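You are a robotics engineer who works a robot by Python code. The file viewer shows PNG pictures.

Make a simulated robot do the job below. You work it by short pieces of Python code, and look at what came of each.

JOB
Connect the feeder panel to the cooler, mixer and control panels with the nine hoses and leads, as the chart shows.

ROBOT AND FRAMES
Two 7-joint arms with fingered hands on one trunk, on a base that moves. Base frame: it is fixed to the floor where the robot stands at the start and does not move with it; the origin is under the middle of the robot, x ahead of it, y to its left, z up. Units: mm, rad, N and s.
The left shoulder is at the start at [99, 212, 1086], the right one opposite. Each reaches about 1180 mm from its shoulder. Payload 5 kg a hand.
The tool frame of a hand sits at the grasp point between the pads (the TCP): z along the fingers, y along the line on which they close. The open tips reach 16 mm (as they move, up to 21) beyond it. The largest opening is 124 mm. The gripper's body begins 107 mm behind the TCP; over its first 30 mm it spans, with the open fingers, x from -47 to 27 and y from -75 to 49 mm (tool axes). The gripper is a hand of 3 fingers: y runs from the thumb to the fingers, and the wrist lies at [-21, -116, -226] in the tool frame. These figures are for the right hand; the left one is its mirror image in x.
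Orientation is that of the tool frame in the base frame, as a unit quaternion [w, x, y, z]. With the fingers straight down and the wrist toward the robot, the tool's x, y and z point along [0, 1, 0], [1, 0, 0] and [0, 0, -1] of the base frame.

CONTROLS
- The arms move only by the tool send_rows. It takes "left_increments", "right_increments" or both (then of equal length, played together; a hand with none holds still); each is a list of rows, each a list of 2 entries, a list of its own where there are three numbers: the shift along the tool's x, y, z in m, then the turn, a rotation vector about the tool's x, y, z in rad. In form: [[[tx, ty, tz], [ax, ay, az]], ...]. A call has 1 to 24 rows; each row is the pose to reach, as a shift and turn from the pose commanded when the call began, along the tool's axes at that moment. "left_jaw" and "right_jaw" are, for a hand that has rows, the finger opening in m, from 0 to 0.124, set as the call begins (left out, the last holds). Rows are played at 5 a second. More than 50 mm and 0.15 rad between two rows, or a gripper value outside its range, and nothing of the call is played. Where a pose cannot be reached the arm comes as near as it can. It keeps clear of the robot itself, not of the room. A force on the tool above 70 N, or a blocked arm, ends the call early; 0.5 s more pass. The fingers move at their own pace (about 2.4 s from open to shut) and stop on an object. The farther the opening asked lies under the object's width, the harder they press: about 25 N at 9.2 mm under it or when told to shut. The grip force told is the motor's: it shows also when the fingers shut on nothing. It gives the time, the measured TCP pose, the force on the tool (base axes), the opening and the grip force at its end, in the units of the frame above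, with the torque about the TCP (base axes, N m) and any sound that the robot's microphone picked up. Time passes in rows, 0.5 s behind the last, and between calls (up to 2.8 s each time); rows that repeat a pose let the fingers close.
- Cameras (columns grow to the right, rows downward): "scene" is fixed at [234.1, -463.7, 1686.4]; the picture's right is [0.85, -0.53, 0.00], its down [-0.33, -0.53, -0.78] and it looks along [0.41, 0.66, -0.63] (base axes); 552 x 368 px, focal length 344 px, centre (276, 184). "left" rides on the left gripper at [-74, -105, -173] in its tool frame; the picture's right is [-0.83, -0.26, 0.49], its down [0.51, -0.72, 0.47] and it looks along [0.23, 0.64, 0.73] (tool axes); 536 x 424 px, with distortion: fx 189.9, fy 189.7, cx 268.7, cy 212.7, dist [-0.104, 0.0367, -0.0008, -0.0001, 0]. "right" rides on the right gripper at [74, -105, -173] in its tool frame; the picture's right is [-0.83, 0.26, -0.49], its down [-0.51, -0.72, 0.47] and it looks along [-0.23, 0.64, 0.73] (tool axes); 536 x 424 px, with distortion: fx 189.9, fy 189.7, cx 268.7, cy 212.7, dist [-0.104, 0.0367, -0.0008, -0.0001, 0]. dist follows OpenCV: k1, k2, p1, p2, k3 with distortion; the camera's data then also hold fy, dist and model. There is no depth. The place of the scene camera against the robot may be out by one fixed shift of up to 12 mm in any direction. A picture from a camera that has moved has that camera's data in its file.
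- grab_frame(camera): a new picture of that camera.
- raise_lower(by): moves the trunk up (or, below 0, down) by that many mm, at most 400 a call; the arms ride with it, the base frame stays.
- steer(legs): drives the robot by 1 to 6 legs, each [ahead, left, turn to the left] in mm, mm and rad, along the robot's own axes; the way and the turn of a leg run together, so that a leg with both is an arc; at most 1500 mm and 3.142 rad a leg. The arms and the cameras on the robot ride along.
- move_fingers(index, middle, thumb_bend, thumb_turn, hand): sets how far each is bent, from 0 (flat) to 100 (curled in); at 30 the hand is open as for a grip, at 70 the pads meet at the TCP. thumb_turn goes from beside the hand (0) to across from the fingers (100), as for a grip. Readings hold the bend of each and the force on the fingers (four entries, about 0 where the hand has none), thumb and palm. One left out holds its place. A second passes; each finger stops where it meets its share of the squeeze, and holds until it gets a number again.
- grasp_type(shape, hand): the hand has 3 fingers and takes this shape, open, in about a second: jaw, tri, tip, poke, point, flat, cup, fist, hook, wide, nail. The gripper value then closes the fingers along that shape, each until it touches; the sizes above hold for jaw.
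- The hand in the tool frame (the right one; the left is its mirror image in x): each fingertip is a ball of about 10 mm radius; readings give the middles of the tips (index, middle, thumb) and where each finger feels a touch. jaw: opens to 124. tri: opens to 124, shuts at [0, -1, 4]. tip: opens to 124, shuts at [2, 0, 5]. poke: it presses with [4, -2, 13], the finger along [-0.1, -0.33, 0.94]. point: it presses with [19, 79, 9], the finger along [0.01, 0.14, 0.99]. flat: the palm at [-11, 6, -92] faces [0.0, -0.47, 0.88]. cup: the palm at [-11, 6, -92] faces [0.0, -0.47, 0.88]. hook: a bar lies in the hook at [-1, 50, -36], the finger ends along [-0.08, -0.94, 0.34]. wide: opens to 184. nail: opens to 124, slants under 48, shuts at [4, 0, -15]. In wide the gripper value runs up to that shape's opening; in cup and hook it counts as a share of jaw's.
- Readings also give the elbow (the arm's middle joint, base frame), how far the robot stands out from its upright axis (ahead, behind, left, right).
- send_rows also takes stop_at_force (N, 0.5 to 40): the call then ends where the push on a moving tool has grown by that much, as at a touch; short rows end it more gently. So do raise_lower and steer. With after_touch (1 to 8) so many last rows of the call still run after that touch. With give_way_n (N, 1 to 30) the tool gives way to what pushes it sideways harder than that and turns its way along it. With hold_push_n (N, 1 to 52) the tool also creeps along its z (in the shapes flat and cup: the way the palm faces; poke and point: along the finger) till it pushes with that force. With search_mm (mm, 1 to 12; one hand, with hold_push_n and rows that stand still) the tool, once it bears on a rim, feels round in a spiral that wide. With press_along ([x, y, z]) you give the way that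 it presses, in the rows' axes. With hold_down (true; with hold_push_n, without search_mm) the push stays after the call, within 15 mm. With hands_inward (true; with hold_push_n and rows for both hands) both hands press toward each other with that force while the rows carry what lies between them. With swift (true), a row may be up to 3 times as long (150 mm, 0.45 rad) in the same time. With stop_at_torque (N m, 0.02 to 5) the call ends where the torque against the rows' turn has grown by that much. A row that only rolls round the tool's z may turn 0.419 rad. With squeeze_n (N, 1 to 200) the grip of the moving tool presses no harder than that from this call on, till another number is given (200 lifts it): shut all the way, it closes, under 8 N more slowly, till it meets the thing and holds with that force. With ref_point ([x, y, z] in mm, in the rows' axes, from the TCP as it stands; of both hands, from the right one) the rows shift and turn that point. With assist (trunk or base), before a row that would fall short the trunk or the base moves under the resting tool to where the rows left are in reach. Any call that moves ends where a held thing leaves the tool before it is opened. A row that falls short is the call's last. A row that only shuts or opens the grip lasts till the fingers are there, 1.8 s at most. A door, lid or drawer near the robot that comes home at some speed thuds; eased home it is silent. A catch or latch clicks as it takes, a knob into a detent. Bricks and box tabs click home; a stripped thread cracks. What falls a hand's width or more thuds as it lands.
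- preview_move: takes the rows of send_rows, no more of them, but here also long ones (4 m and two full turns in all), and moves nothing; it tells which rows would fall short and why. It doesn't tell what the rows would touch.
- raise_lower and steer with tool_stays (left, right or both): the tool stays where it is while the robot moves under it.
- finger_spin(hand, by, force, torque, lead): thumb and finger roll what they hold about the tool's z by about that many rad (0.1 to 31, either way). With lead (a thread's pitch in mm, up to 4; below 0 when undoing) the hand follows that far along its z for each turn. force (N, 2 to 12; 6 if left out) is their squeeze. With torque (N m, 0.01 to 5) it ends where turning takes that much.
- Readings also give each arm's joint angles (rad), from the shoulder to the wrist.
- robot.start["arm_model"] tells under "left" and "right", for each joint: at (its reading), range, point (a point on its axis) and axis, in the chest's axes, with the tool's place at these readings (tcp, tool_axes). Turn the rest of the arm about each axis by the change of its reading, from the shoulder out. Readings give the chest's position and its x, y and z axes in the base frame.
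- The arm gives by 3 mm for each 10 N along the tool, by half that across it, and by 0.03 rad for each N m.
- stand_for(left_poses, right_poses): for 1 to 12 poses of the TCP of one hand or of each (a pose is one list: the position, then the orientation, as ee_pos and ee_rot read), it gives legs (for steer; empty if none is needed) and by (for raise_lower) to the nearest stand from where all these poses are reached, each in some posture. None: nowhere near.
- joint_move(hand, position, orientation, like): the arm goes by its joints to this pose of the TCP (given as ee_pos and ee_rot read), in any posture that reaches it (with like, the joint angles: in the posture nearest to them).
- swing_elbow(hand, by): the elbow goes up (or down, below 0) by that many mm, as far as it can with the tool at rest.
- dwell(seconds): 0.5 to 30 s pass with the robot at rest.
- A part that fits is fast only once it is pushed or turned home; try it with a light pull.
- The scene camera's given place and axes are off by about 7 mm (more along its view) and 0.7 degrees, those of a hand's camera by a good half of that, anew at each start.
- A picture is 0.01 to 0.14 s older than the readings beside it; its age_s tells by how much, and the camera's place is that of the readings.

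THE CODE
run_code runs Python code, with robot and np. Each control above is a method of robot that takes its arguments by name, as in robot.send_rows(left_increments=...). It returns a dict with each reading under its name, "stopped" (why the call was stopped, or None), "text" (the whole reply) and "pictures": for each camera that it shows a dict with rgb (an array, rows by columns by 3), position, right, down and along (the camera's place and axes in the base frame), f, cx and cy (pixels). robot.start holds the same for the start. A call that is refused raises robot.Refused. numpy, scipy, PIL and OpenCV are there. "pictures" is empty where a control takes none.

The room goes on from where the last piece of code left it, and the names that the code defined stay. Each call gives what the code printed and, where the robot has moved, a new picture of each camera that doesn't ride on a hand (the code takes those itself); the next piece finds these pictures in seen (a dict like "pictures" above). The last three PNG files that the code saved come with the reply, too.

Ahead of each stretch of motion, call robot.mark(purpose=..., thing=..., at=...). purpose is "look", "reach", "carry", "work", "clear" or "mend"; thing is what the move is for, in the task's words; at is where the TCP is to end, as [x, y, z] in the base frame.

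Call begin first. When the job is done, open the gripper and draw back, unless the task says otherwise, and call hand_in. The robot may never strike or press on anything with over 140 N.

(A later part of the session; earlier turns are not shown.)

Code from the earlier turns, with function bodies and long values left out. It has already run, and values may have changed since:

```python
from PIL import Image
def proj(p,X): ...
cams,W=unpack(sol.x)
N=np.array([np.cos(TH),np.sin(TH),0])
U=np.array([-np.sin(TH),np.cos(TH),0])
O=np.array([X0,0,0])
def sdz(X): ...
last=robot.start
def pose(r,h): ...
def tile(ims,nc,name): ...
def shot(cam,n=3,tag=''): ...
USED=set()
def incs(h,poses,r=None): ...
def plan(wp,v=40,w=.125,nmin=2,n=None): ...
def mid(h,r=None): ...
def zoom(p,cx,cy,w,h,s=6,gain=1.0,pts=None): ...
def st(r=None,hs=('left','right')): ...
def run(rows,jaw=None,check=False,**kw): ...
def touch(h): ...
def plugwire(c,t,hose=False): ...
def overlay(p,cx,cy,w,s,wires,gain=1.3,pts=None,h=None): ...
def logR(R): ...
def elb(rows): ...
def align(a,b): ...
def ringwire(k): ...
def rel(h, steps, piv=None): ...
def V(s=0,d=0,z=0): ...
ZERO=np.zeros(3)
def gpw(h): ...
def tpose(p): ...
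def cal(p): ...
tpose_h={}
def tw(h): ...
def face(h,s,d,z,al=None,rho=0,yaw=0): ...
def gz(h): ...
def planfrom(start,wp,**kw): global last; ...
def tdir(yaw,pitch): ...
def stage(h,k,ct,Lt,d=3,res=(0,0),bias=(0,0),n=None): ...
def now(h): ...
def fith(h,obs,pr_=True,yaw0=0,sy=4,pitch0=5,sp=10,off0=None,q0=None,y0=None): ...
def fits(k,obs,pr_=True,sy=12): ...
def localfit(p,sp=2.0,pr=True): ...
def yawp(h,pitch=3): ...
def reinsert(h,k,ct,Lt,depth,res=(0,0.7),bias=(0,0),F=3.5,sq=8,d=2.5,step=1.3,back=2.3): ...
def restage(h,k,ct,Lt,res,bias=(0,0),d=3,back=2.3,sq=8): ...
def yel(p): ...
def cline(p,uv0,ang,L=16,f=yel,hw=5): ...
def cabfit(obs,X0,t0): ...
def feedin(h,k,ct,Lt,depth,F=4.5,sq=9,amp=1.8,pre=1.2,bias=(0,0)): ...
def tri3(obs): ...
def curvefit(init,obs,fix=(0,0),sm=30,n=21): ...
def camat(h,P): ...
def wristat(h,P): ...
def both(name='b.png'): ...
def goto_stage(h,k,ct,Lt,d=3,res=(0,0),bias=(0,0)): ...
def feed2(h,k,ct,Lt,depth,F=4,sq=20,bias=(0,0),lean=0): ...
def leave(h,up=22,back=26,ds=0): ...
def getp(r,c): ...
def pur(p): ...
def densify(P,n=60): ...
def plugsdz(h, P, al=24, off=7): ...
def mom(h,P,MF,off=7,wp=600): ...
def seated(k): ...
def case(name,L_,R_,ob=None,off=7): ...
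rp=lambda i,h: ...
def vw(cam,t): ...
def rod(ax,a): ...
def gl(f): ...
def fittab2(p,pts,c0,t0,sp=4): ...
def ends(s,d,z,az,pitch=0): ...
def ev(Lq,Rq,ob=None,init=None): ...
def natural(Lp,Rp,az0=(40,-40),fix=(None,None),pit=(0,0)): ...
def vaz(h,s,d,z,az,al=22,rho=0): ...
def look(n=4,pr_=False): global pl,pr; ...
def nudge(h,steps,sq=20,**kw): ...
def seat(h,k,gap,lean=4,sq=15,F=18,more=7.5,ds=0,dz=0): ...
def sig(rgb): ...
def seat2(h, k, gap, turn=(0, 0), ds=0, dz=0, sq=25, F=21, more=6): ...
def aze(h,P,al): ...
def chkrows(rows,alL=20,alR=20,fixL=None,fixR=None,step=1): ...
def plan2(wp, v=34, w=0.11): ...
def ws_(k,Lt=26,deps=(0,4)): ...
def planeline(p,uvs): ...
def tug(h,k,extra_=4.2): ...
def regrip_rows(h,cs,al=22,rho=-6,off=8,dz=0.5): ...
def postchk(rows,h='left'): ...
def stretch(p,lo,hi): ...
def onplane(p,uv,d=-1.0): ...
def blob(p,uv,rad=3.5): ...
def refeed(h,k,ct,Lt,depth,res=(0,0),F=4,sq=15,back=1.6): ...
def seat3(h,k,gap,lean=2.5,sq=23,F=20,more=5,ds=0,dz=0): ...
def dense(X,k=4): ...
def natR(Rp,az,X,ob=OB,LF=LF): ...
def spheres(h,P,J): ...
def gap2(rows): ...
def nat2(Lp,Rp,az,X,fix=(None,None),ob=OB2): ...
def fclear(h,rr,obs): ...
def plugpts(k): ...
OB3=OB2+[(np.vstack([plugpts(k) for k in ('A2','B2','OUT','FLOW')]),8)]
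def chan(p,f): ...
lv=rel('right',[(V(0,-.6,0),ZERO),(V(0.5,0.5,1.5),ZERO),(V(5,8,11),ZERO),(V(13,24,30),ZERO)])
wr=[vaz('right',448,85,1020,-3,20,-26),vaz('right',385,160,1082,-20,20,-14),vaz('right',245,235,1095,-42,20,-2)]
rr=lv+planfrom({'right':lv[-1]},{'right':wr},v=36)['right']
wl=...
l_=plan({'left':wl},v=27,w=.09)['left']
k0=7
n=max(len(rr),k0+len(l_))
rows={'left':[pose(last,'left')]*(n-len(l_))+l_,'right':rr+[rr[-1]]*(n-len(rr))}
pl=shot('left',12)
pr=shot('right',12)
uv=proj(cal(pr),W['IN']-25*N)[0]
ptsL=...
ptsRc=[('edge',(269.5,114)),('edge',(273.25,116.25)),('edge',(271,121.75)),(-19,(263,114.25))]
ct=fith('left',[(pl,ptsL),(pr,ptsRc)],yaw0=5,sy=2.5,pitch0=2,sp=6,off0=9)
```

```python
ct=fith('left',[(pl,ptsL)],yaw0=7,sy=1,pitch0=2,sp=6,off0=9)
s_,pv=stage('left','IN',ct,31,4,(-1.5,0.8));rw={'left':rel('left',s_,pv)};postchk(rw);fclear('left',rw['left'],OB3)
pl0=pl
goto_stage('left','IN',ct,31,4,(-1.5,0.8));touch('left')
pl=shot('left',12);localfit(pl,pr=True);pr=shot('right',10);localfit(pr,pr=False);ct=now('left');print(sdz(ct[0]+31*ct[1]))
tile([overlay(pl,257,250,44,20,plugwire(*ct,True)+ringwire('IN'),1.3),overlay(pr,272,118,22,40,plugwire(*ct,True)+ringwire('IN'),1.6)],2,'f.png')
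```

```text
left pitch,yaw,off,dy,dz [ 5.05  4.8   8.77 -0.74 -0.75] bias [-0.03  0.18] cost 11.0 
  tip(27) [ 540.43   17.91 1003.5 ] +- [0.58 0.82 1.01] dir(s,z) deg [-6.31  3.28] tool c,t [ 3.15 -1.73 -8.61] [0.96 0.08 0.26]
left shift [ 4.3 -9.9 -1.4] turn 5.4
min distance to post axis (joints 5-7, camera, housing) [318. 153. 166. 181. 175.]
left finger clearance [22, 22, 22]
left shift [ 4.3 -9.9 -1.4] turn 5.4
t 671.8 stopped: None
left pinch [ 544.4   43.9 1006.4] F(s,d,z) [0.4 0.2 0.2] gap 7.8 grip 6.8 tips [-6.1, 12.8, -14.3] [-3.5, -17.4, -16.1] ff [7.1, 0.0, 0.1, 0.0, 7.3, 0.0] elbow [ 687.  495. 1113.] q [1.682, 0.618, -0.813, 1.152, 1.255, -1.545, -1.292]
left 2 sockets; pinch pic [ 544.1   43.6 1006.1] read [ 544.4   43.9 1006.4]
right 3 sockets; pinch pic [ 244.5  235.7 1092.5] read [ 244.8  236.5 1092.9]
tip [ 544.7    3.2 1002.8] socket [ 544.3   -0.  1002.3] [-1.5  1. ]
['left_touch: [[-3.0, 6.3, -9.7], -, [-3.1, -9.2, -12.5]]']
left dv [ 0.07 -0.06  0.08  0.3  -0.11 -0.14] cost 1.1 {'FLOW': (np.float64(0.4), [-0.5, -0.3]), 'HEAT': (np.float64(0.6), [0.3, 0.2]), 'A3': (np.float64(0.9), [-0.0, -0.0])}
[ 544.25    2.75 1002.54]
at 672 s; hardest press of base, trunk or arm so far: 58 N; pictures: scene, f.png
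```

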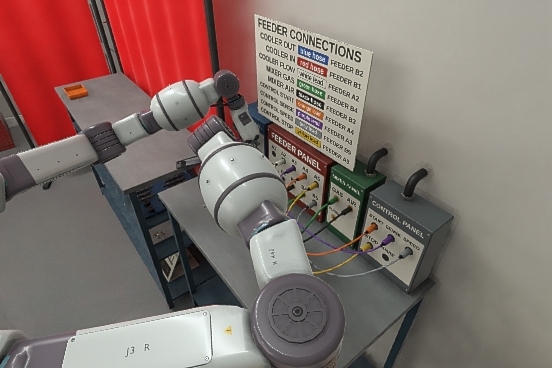

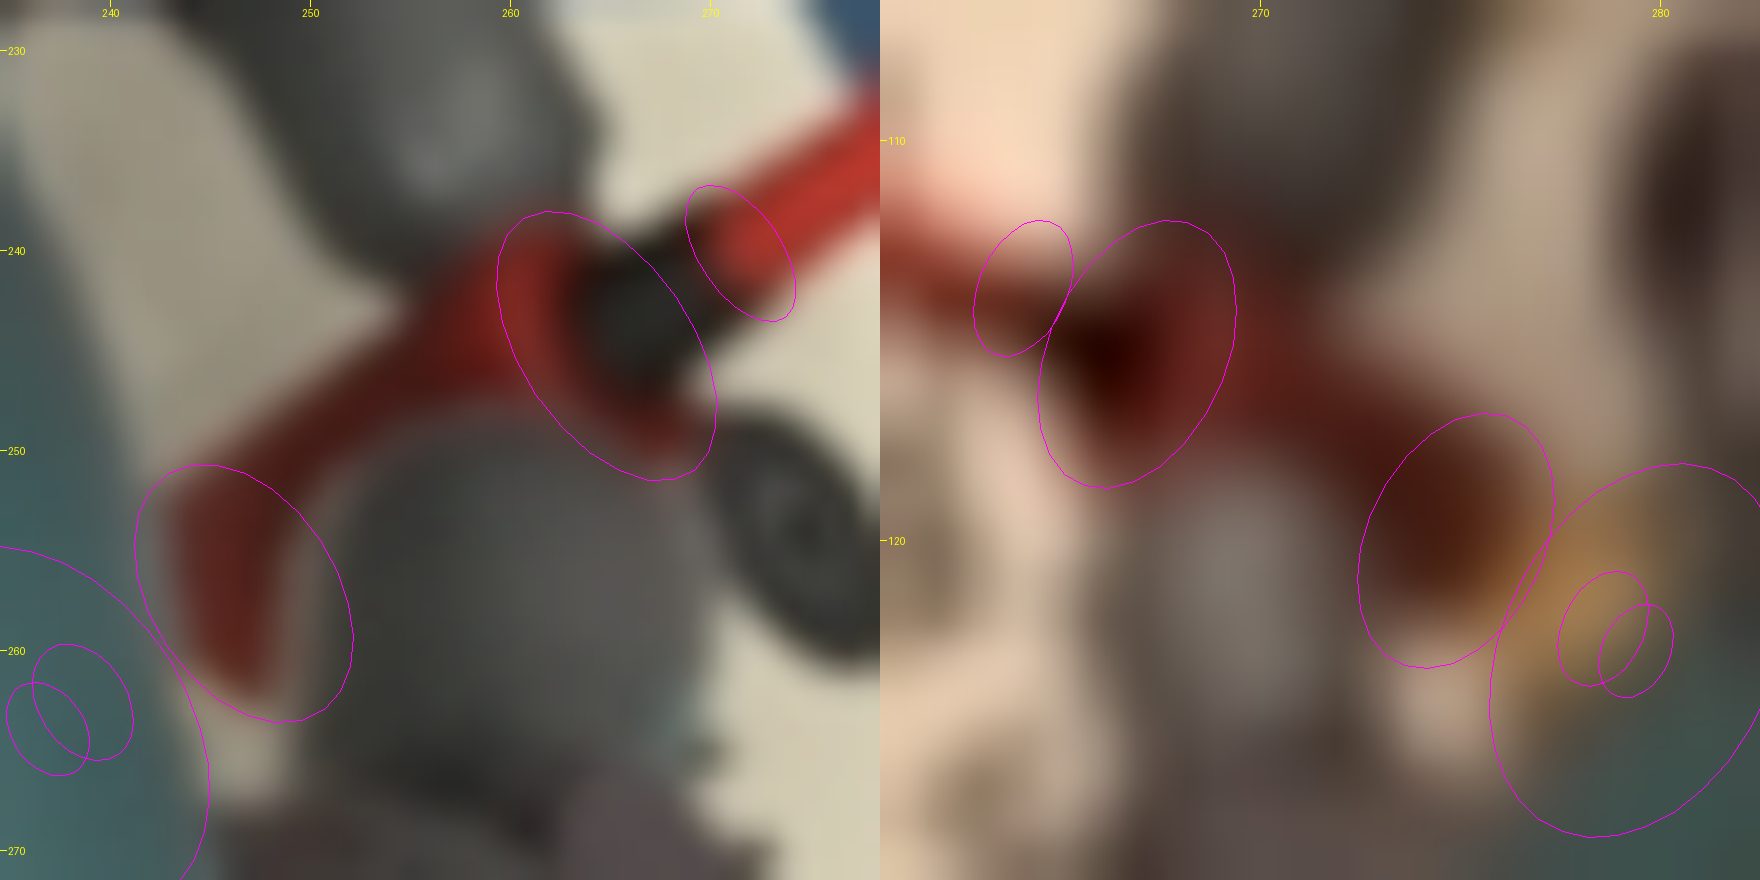

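```python
r=feed2('left','IN',ct,31,11,F=4,sq=16)
pl=shot('left',8);localfit(pl,pr=False);pr=shot('right',8);localfit(pr,pr=False);ct=now('left');print(sdz(ct[0]+31*ct[1]))
tile([overlay(pl,257,250,44,20,plugwire(*ct,True)+ringwire('IN'),1.3),overlay(pr,274,119,22,40,plugwire(*ct,True)+ringwire('IN'),1.6)],2,'f.png')
```

```text
tip [ 544.2    2.7 1002.5] shift [ 0.   0.  -0.2]
housing [ 552.   17. 1188.]
>> stopped in row 10 (left hand): the force on the tool changed by as much as was asked; the commanded pose now lies on the row's line, as far along as the tool got
t 674.3 stopped: stopped in row 10 (left hand): the force on the tool changed by as much as was asked; the commanded pose now lies on the row's line, as far along as the tool got
left pinch [ 544.4   35.4 1004.7] F(s,d,z) [ 0.7 -1.2  0. ] gap 7.3 grip 14.5 tips [-6.1, 12.8, -14.3] [-3.3, -16.0, -16.1] ff [11.8, 0.0, 0.0, 0.0, 12.4, 0.0] elbow [ 678.  493. 1113.] q [1.695, 0.6, -0.815, 1.112, 1.248, -1.539, -1.311]
['left_touch: [[-2.0, 5.5, -7.7], -, [-0.3, -9.2, -8.6]]']
[[540.1, 30.3, 996.4], [553.6, 29.9, 1002.6]]
left 3 sockets; pinch pic [ 544.4   34.4 1005.8] read [ 544.4   35.4 1004.7]
right 3 sockets; pinch pic [ 244.4  235.6 1092.4] read [ 244.8  236.3 1092.8]
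tip if unslipped [ 545.6   -6.  1002.8]
[ 545.63   -5.98 1002.76]
at 674 s; hardest press of base, trunk or arm so far: 58 N; pictures: scene, f.png
```

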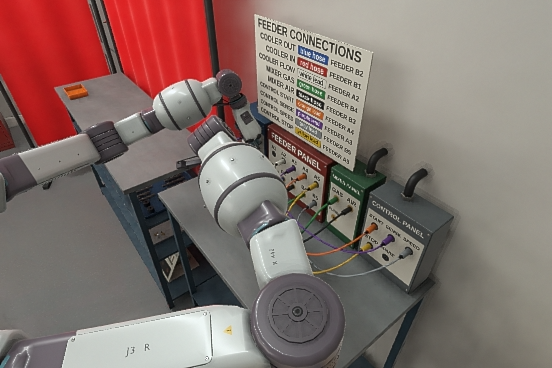

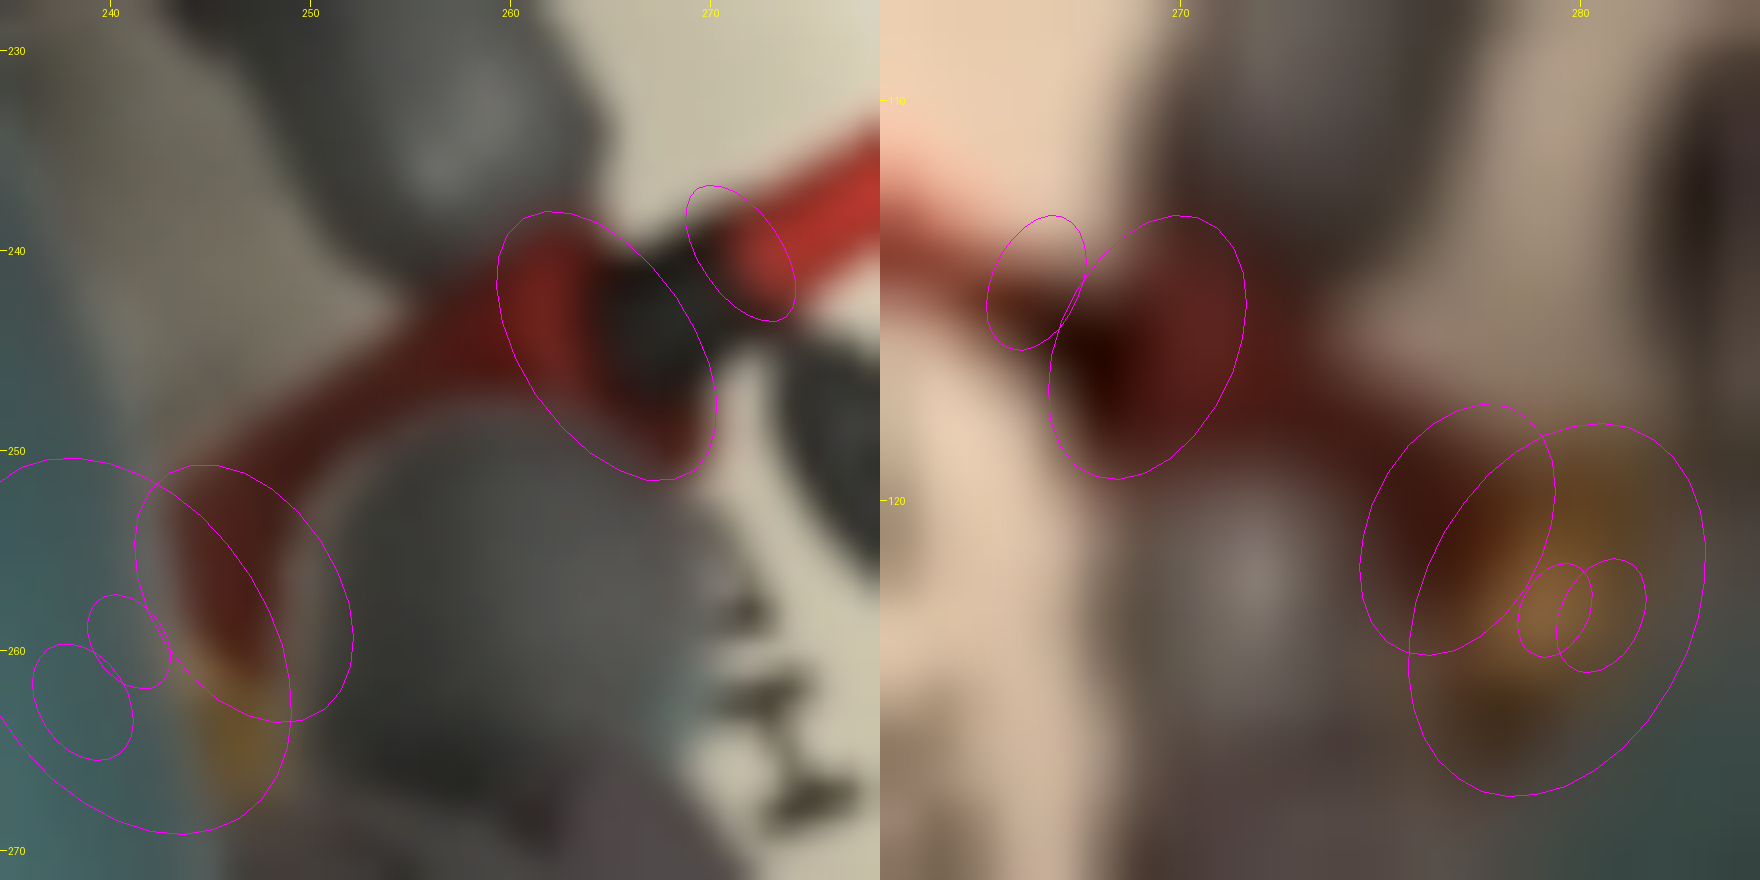

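```python
pl=shot('left',14);localfit(pl,pr=True);pr=shot('right',14);localfit(pr,pr=True)
ptsL=[('edge',(254.0,243.9)),('edge',(244.0,250.4)),('F',(244.9,260.3)),('F',(247.0,261.6)),('R',(270.6,249)),('R',(268.9,251.6)),(-25,(272.6,240.4))]
ptsRc=[('edge',(274.2,116.3)),('edge',(277,117.6)),('edge',(276,123.3)),(-19,(267.7,116.4))]
cs=fits('IN',[(pl,ptsL),(pr,ptsRc)])
x,R=tpose(pl);print('in tool',R.T@(cs[0]-x),R.T@cs[1]);print('hand alpha',np.degrees(np.arcsin(R[:,2]@N)),'y axis',sdz(O+R[:,1]))
tile([overlay(pl,257,250,44,20,plugwire(*cs,True)+ringwire('IN'),1.5),overlay(pr,274,119,22,40,plugwire(*cs,True)+ringwire('IN'),1.6)],2,'f.png')
```

```text
left dv [ 1.02 -0.58  0.38  0.22  0.67  0.58] cost 0.3 {'FLOW': (np.float64(0.4), [0.0, 0.0]), 'HEAT': (np.float64(0.8), [-0.0, -0.0]), 'A3': (np.float64(0.9), [0.0, -0.0])}
right dv [ 1.37  0.29  0.89 -0.15  0.7  -0.24] cost 0.6 {'HEAT': (1.0, [-0.1, 0.0]), 'A1': (1.0, [0.1, 0.0]), 'AIR': (np.float64(0.8), [-0.0, -0.1])}
gap,yaw,pitch [ 8.78 -2.89  6.34] mouth [0.39 0.04] bias [ 0.14  0.22  0.28 -0.32] cost 11.7 sd [0.7  0.69 1.37]
in tool [ 3.83 -0.27 -6.2 ] [0.98 0.08 0.16]
hand alpha 16.36751351588209 y axis [-0.94 -0.07 -0.33]
at 674 s; hardest press of base, trunk or arm so far: 58 N; pictures: f.png
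```

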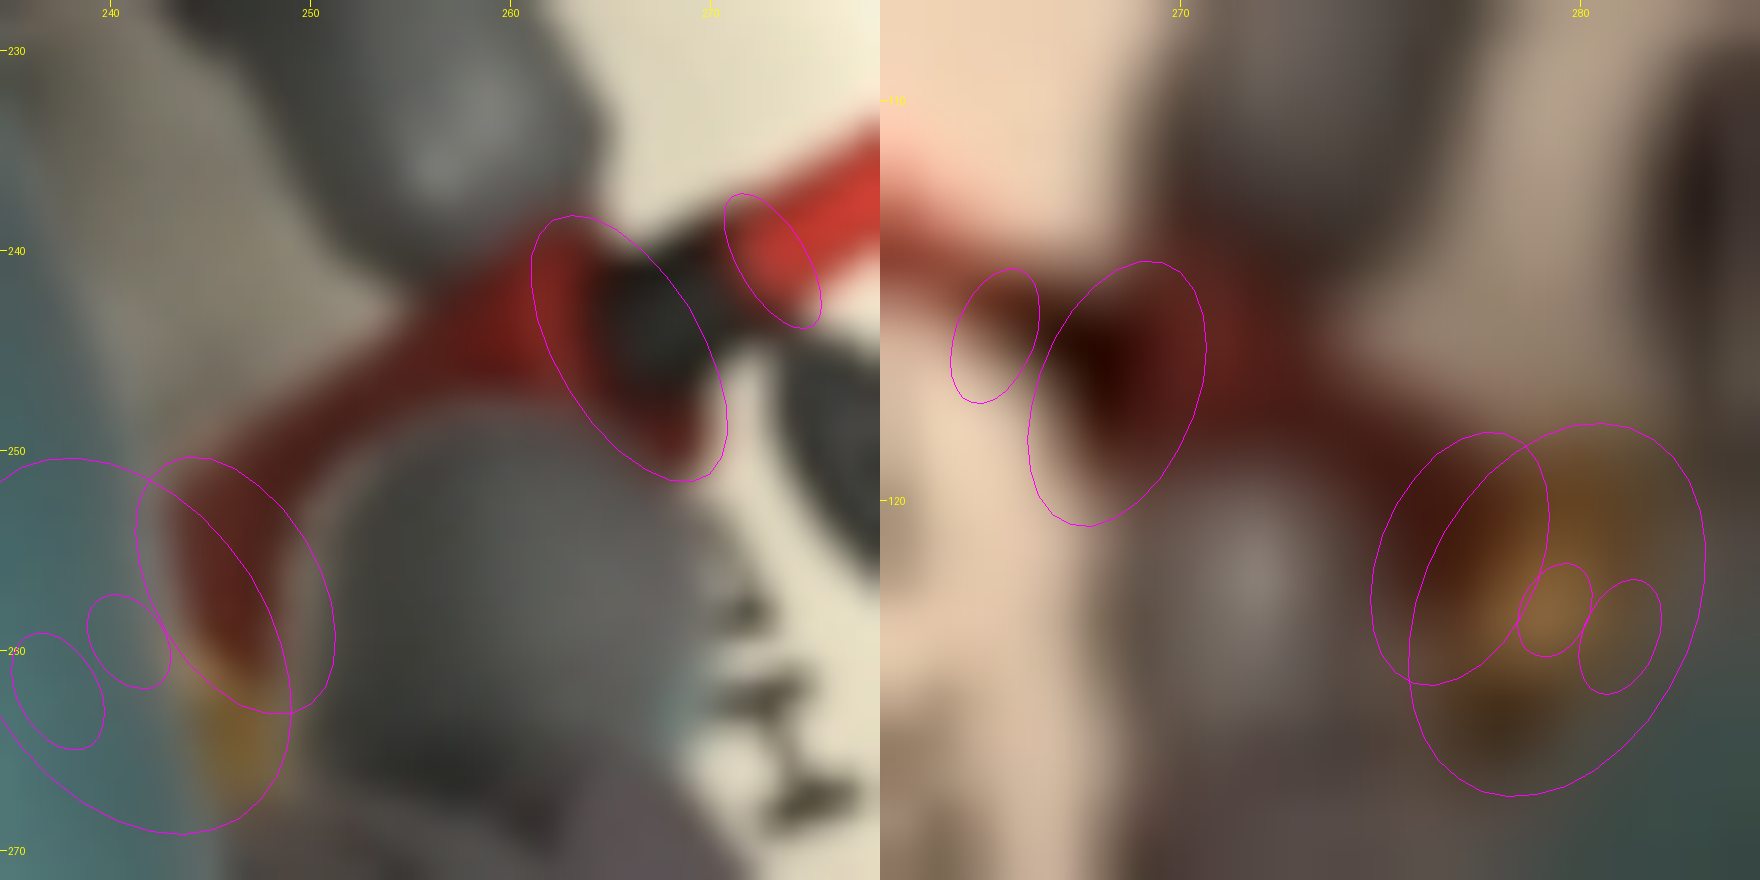

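```python
h='left';ax=pose(last,h)[1][:,1];ax=-ax*np.sign(ax@U);dr=ax*np.radians(6)
dyaw=logR(align(tdir(3,0),tdir(0,0)));print(sdz(O+dyaw),sdz(O+dr))
adv=[.4,1.2,2.6,4.2,5.8,7.4,9,10.6,12.2,13.8];fr=[.35,.7,.9,1,1,1,1,1,1,1]
steps=[(V(-1.6*f,-a_,1.5*f),(dr+dyaw)*f) for a_,f in zip(adv,fr)]
rows={h:rel(h,steps,gpw(h))};P=rows[h][-1];print('alpha',np.degrees(np.arcsin(P[1][:,2]@N)),'y',sdz(O+P[1][:,1]));fclear('left',rows[h][-1:],OB3)
robot.mark(purpose='work',thing='press plug home in IN',at=list((pose(last,h)[0]+9.5*N).round(1)))
r=run(rows,jaw={h:0},squeeze_n=19,stop_at_force=17);st(hs=[h]);touch(h);print(tw(h).round(1).tolist(),'snap' in r['text'])
pl=shot('left',8);localfit(pl,pr=False);pr=shot('right',8);localfit(pr,pr=False)
seated=(W['IN']-15*N,N)
tile([overlay(pl,257,250,44,20,plugwire(*seated,True)+ringwire('IN'),1.5),overlay(pr,274,119,22,40,plugwire(*seated,True)+ringwire('IN'),1.6)],2,'f.png')
```

```text
[ 0.    0.   -0.05] [-0.1  -0.01 -0.03]
alpha 23.47371443857883 y [-0.94 -0.02 -0.33]
left finger clearance [16]
t 676.7 stopped: None
left pinch [ 543.1   25.4 1008.6] F(s,d,z) [-0.1  9.9  1.5] gap 7.0 grip 19.1 tips [-7.4, 11.5, -14.4] [-4.3, -16.4, -16.0] ff [17.4, 0.0, 0.1, 0.0, 18.1, 0.1] elbow [ 684.  499. 1107.] q [1.672, 0.614, -0.798, 1.148, 1.248, -1.475, -1.412]
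['left_touch: [[-2.7, 6.1, -7.1], -, [-1.1, -8.4, -5.3]]']
[[537.1, 19.2, 1000.0], [551.2, 17.2, 1003.8]] False
at 677 s; hardest press of base, trunk or arm so far: 58 N; pictures: scene, f.png
```

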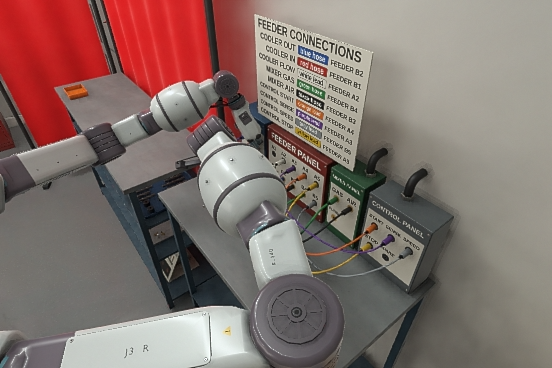

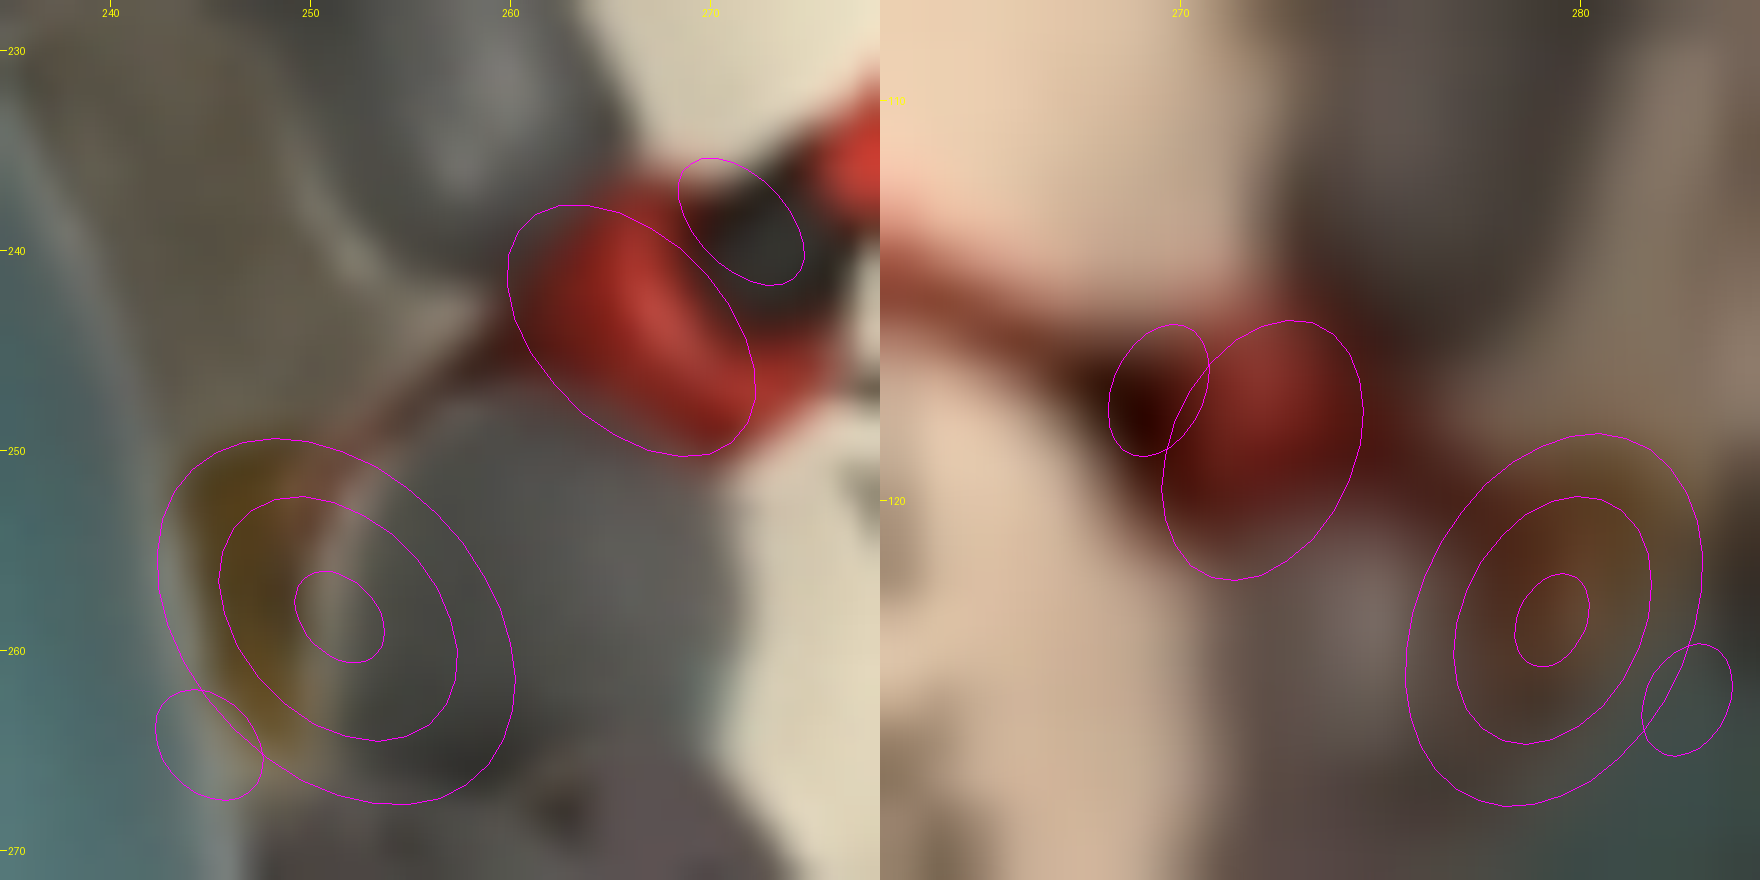

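```python
pl=shot('left',14);localfit(pl,pr=True);pr=shot('right',12);localfit(pr,pr=False)
ptsL=[('edge',(259,242.5)),('edge',(251,249.25)),('edge',(271.75,250.6)),('edge',(275.8,247.3)),('R',(267.5,236.4)),('F',(248.75,254.5)),(-25,(277.7,236.2))]
ptsRc=[('edge',(276.75,117.1)),('edge',(270.25,121.6)),(-19,(269.1,117.9))]
cs=fits('IN',[(pl,ptsL),(pr,ptsRc)])
x,R=tpose(pl);print('in tool',R.T@(cs[0]-x),R.T@cs[1],'centre',sdz(cs[0]))
tile([overlay(pl,263,250,44,20,plugwire(*cs,True)+ringwire('IN'),1.5),overlay(pr,274,119,22,40,plugwire(*cs,True)+ringwire('IN'),1.6)],2,'f.png')
rw=regrip_rows('left',cs,al=22,rho=-19,off=8.5,dz=0);fclear('left',rw['left'],OB3)
for P in rw['left']: print(sdz(P[0]+P[1]@gz('left')).round(1))
```

```text
left dv [-0.83  0.29 -0.22 -0.23 -0.17  0.17] cost 0.4 {'HEAT': (1.0, [0.1, 0.0]), 'OUT': (np.float64(0.6), [-0.2, -0.2]), 'A3': (np.float64(0.9), [-0.0, -0.0]), 'B1': (np.float64(0.9), [0.0, 0.0])}
gap,yaw,pitch [ 4.27 -1.16  7.34] mouth [-0.1   0.22] bias [-0.12 -0.12  0.42 -0.6 ] cost 6.4 sd [0.74 0.77 1.57]
in tool [-3.22 -1.31 -4.61] [ 0.96 -0.01  0.28] centre [ 544.55   19.11 1000.09]
shift [ 2.7  6.1 -9.9] turn 5.9
left finger clearance [19, 19, 17, 14, 11]
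[ 542.4   25.8 1009.4]
[ 542.4   27.  1009.4]
[ 542.9   27.9 1007.4]
[ 544.    29.2 1003.4]
[545.1  30.2 999.5]
at 677 s; hardest press of base, trunk or arm so far: 58 N; pictures: f.png
```

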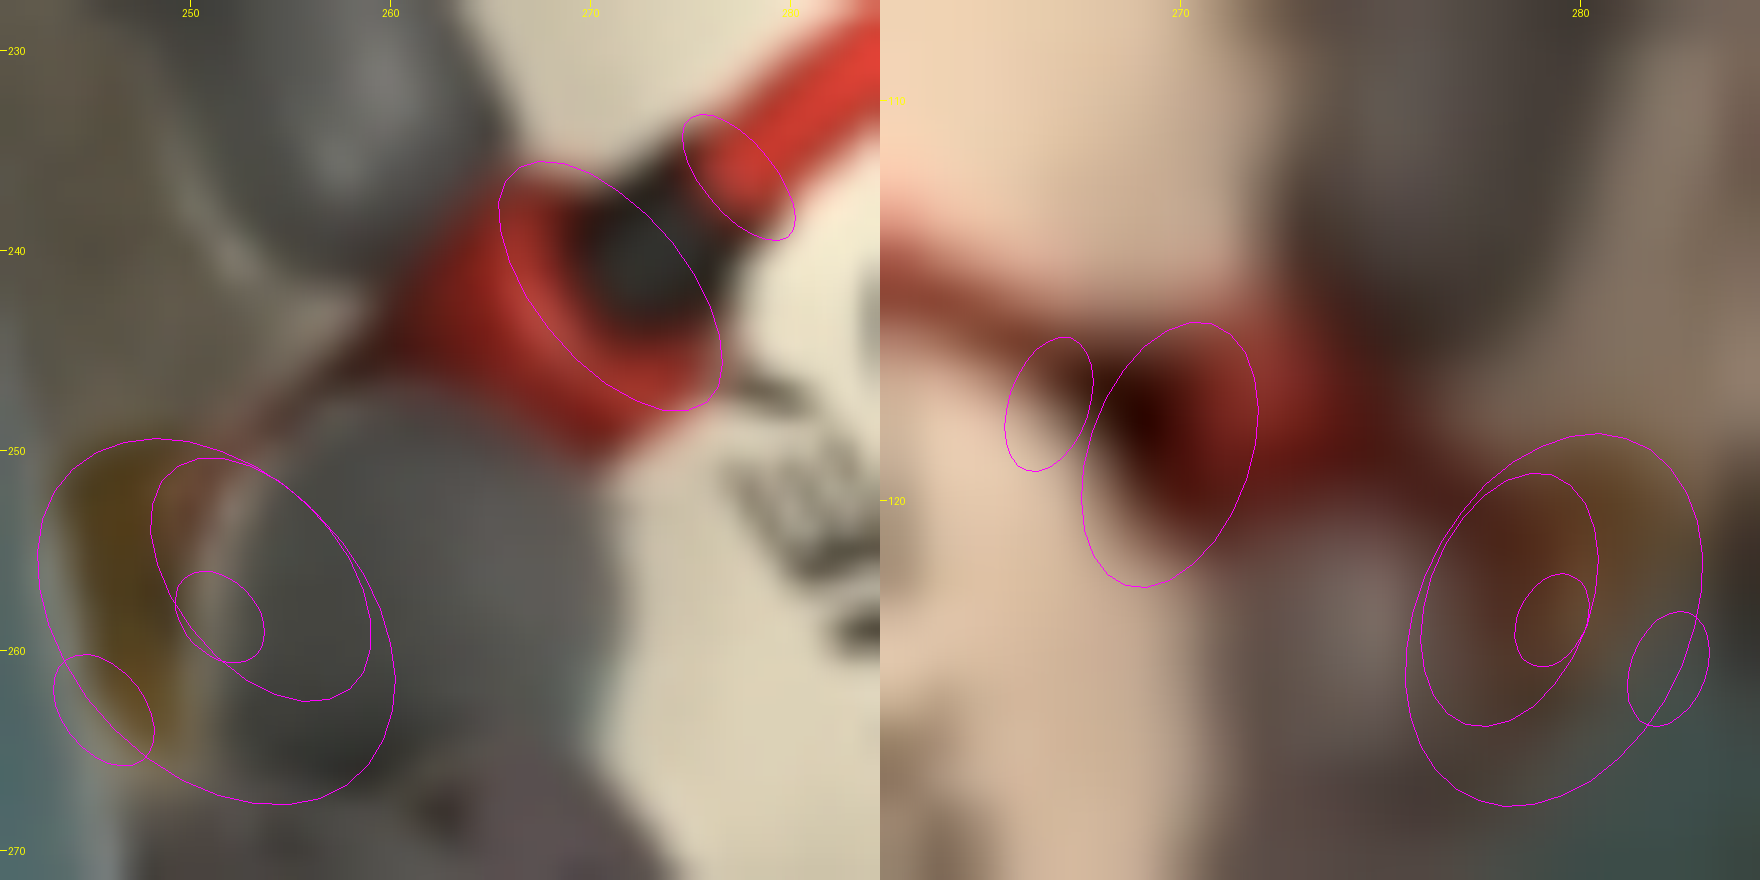

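```python
cs2=(W['IN']-(15+4.7)*tdir(-1.2,5.8),tdir(-1.2,5.8));print(sdz(cs2[0]))
rw=regrip_rows('left',cs2,al=22,rho=-22,off=8.5,dz=.6);fclear('left',rw['left'],OB3);postchk(rw)
robot.mark(purpose='mend',thing='red hose plug in COOLER IN, fresh grip',at=list(rw['left'][-1][0].round(1)))
r=run(rw,jaw={'left':19},check=True);st(hs=['left']);touch('left')
pl=shot('left',12);localfit(pl,pr=True);pr=shot('right',10);localfit(pr,pr=False)
x,R=tpose(pl);print('pinch',sdz(x+R@gz('left')),sdz(x+R@mid('left')))
tile([overlay(pl,260,248,44,20,plugwire(*cs2,True)+ringwire('IN'),1.5),overlay(pr,274,119,22,40,plugwire(*cs2,True)+ringwire('IN'),1.6)],2,'f.png')
```

```text
[ 544.67   19.59 1000.35]
shift [ 2.8  6.6 -8.8] turn 5.2
left finger clearance [19, 19, 18, 15, 13]
min distance to post axis (joints 5-7, camera, housing) [321. 151. 164. 170. 177.]
t 678.2 stopped: None
left pinch [543.7  28.  997.6] F(s,d,z) [ 0.3 -0.2  0.1] gap 20.1 grip 0.1 tips [-4.4, 20.1, -13.7] [-3.4, -20.9, -16.2] ff [0.0, 0.0, 0.0, 0.0, 0.0, 0.1] elbow [ 698.  511. 1097.] q [1.635, 0.649, -0.806, 1.236, 1.201, -1.426, -1.417]
[]
left dv [-0.06  0.74 -1.26  0.16 -0.19 -0.46] cost 0.5 {'HEAT': (1.0, [0.0, -0.0]), 'A3': (np.float64(0.9), [-0.1, 0.1]), 'B1': (np.float64(0.5), [0.0, 0.1]), 'B5': (np.float64(0.8), [0.1, -0.1])}
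pinch [545.89  28.16 999.18] [544.55  27.61 998.26]
at 678 s; hardest press of base, trunk or arm so far: 58 N; pictures: scene, f.png
```

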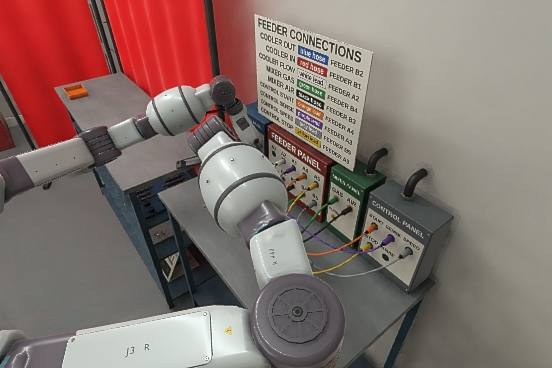

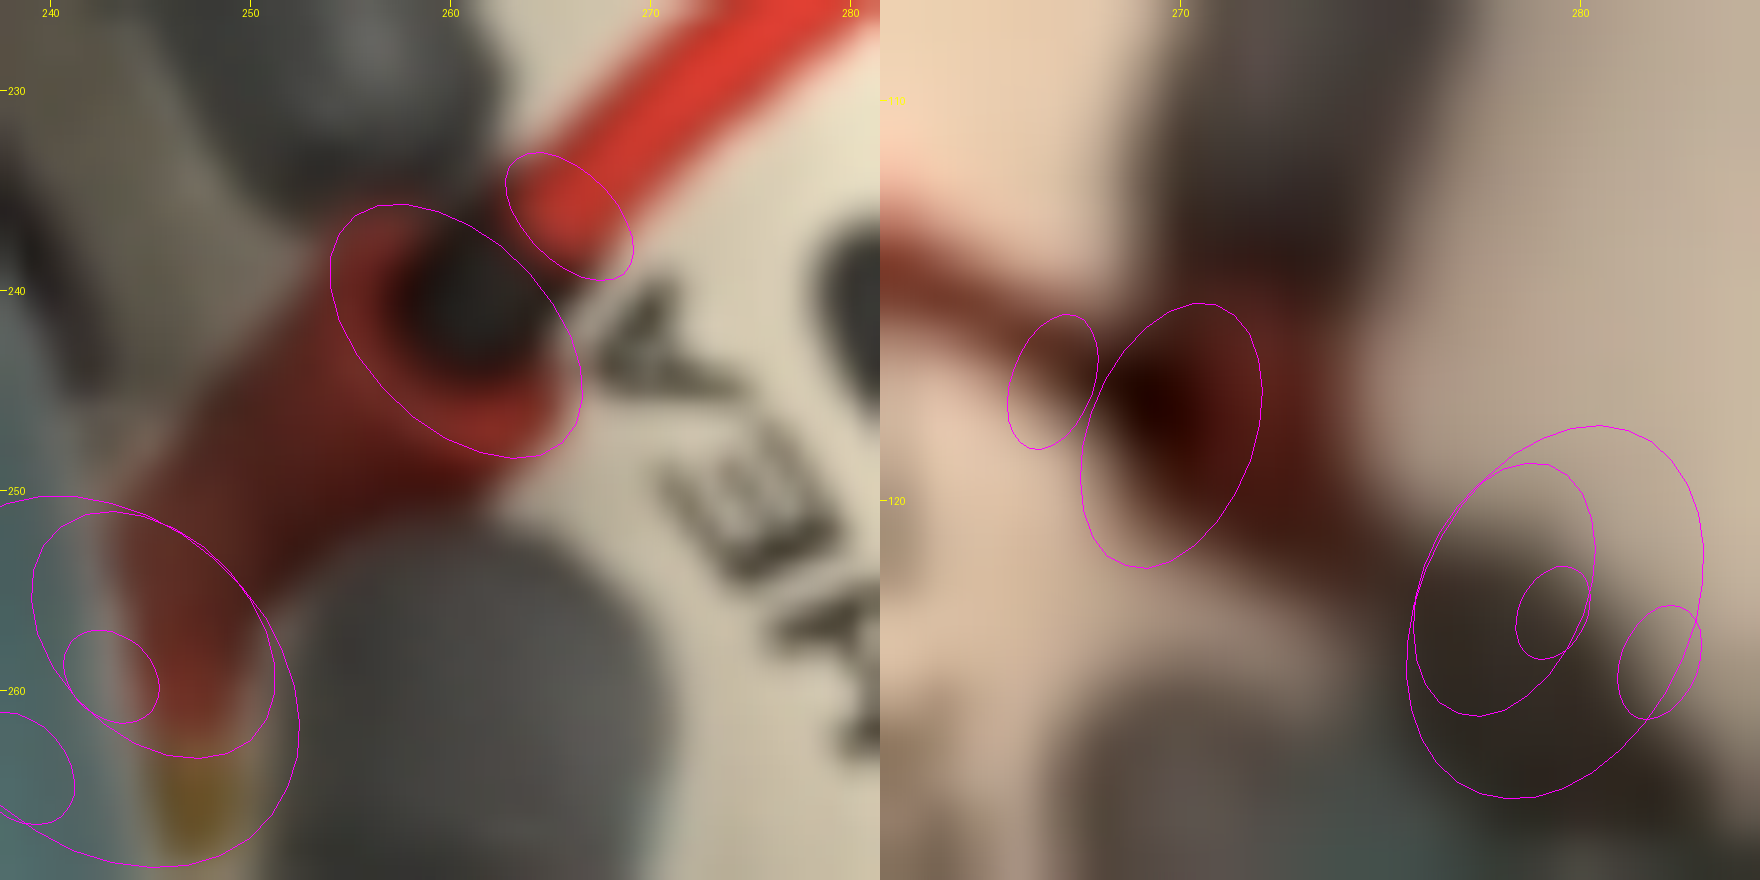

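```python
robot.mark(purpose='mend',thing='red hose plug in COOLER IN, fresh grip',at=list(pose(last,'left')[0].round(1)))
r=nudge('left',[(-.5,0,.4),(-.8,0,.6),(-.8,0,.6),(-.8,0,.6)],sq=22)
pl=shot('left',10);localfit(pl,pr=False);print(tw('left').round(1).tolist())
tile([overlay(pl,257,248,44,20,plugwire(*cs2,True)+ringwire('IN'),1.5),zoom(pl,268,270,160,160,5,1.4)],2,'f.png')
```

```text
t 679.9 stopped: None
left pinch [544.5  28.7 998. ] F(s,d,z) [ 2.2 -0.8  0.5] gap 7.8 grip 22.4 tips [-6.7, 13.2, -14.3] [-2.8, -15.3, -16.2] ff [17.8, 0.0, 0.0, 0.1, 20.3, 0.1] elbow [ 699.  512. 1094.] q [1.635, 0.649, -0.806, 1.236, 1.203, -1.426, -1.415]
['left_touch: [[-6.3, 5.9, -16.0], -, [-3.3, -8.1, -15.9]]']
mean F [ 2.5 -1.8  1.4] torque [0.   0.01 0.03]
[[538.0, 30.3, 995.3], [550.6, 27.8, 1001.7]]
at 680 s; hardest press of base, trunk or arm so far: 58 N; pictures: scene, f.png
```

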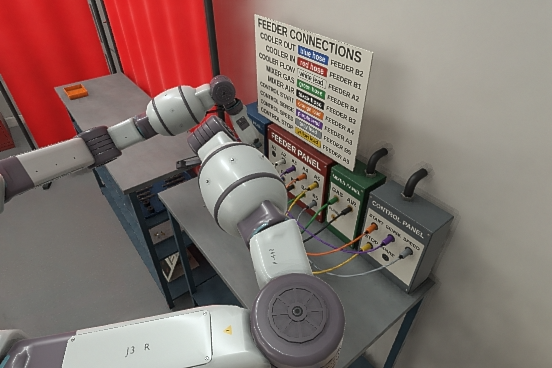

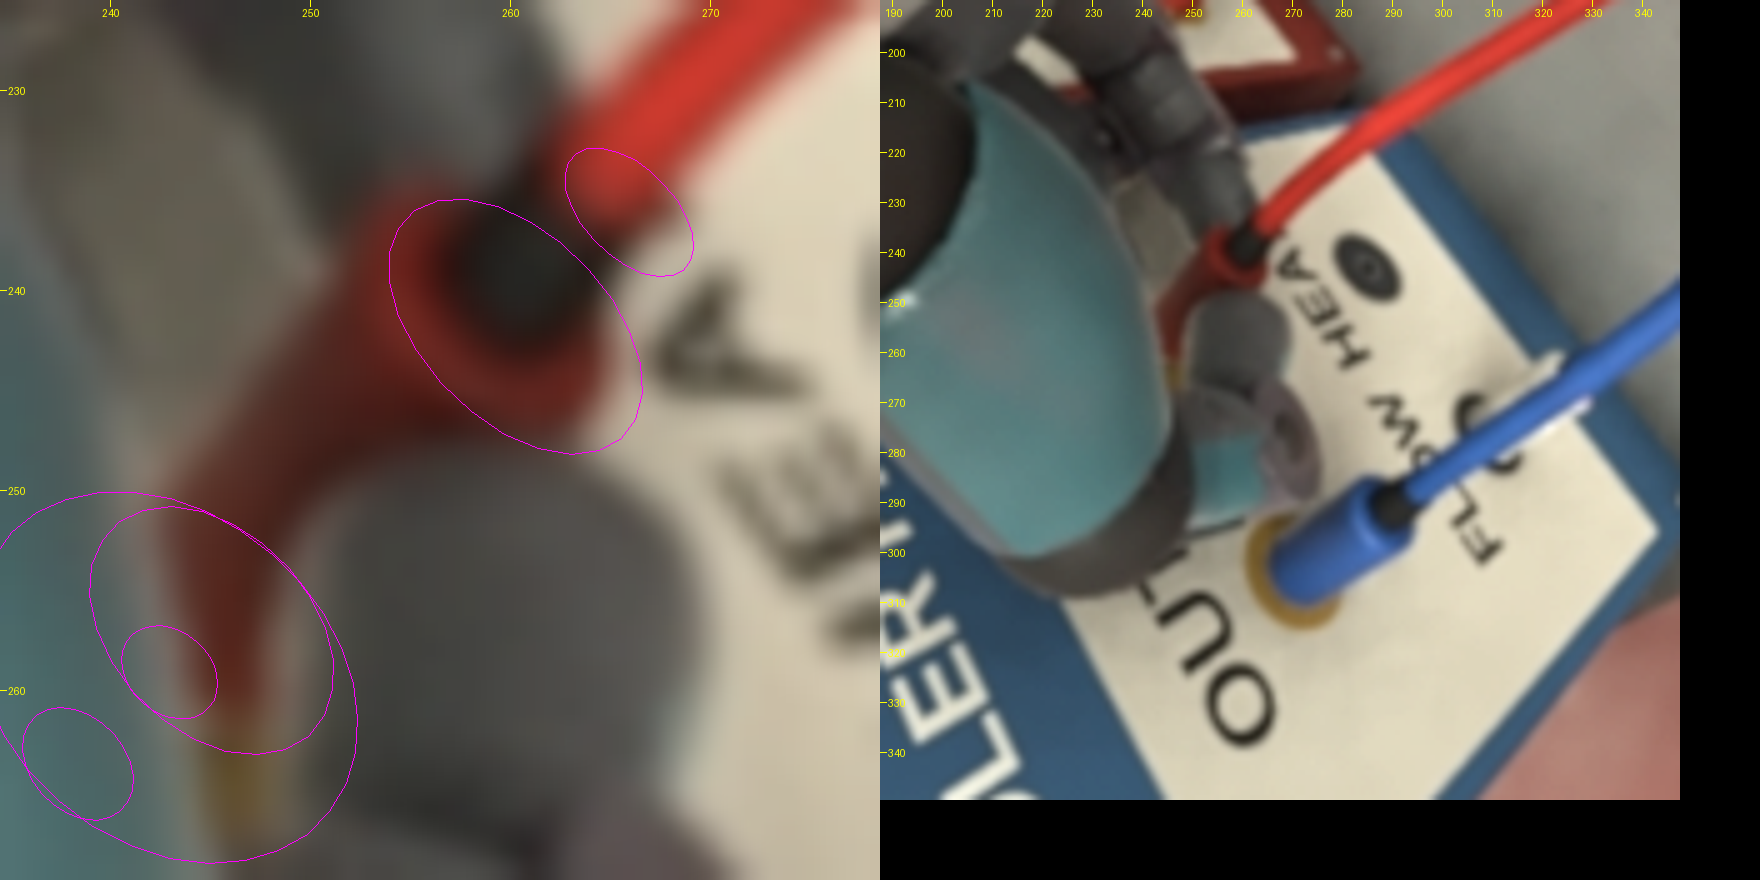

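```python
tpose_h['left']=tpose(pl)
ok=seat2('left','IN',5,turn=(0,-5),ds=1.1,dz=0.2,sq=25,F=21,more=6.5)
print(ok)
pl=shot('left',8);localfit(pl,pr=False);pr=shot('right',8);localfit(pr,pr=False)
tile([overlay(pl,257,250,44,20,plugwire(*seated,True)+ringwire('IN'),1.5),overlay(pr,274,119,22,40,plugwire(*seated,True)+ringwire('IN'),1.6)],2,'f.png')
```

```text
>> heard: snap
t 681.9 stopped: None
left pinch [ 546.3   21.5 1000.2] F(s,d,z) [ 0.  16.  -3.1] gap 8.8 grip 24.7 tips [-6.0, 12.7, -14.1] [-4.0, -15.9, -17.1] ff [24.1, 0.9, 0.1, 0.0, 22.5, 0.0] elbow [ 676.  491. 1112.] q [1.686, 0.597, -0.82, 1.114, 1.223, -1.492, -1.454]
['left_touch: [[-6.7, 6.3, -15.8], [26.5, 29.9, -33.1], [-4.3, -7.6, -16.4]]']
[-0.23 -0.02 -0.16] [[539.2, 23.3, 996.8], [506.1, 0.0, 1014.8], [551.5, 21.1, 1003.4]]
True
at 682 s; hardest press of base, trunk or arm so far: 58 N; pictures: scene, f.png
```

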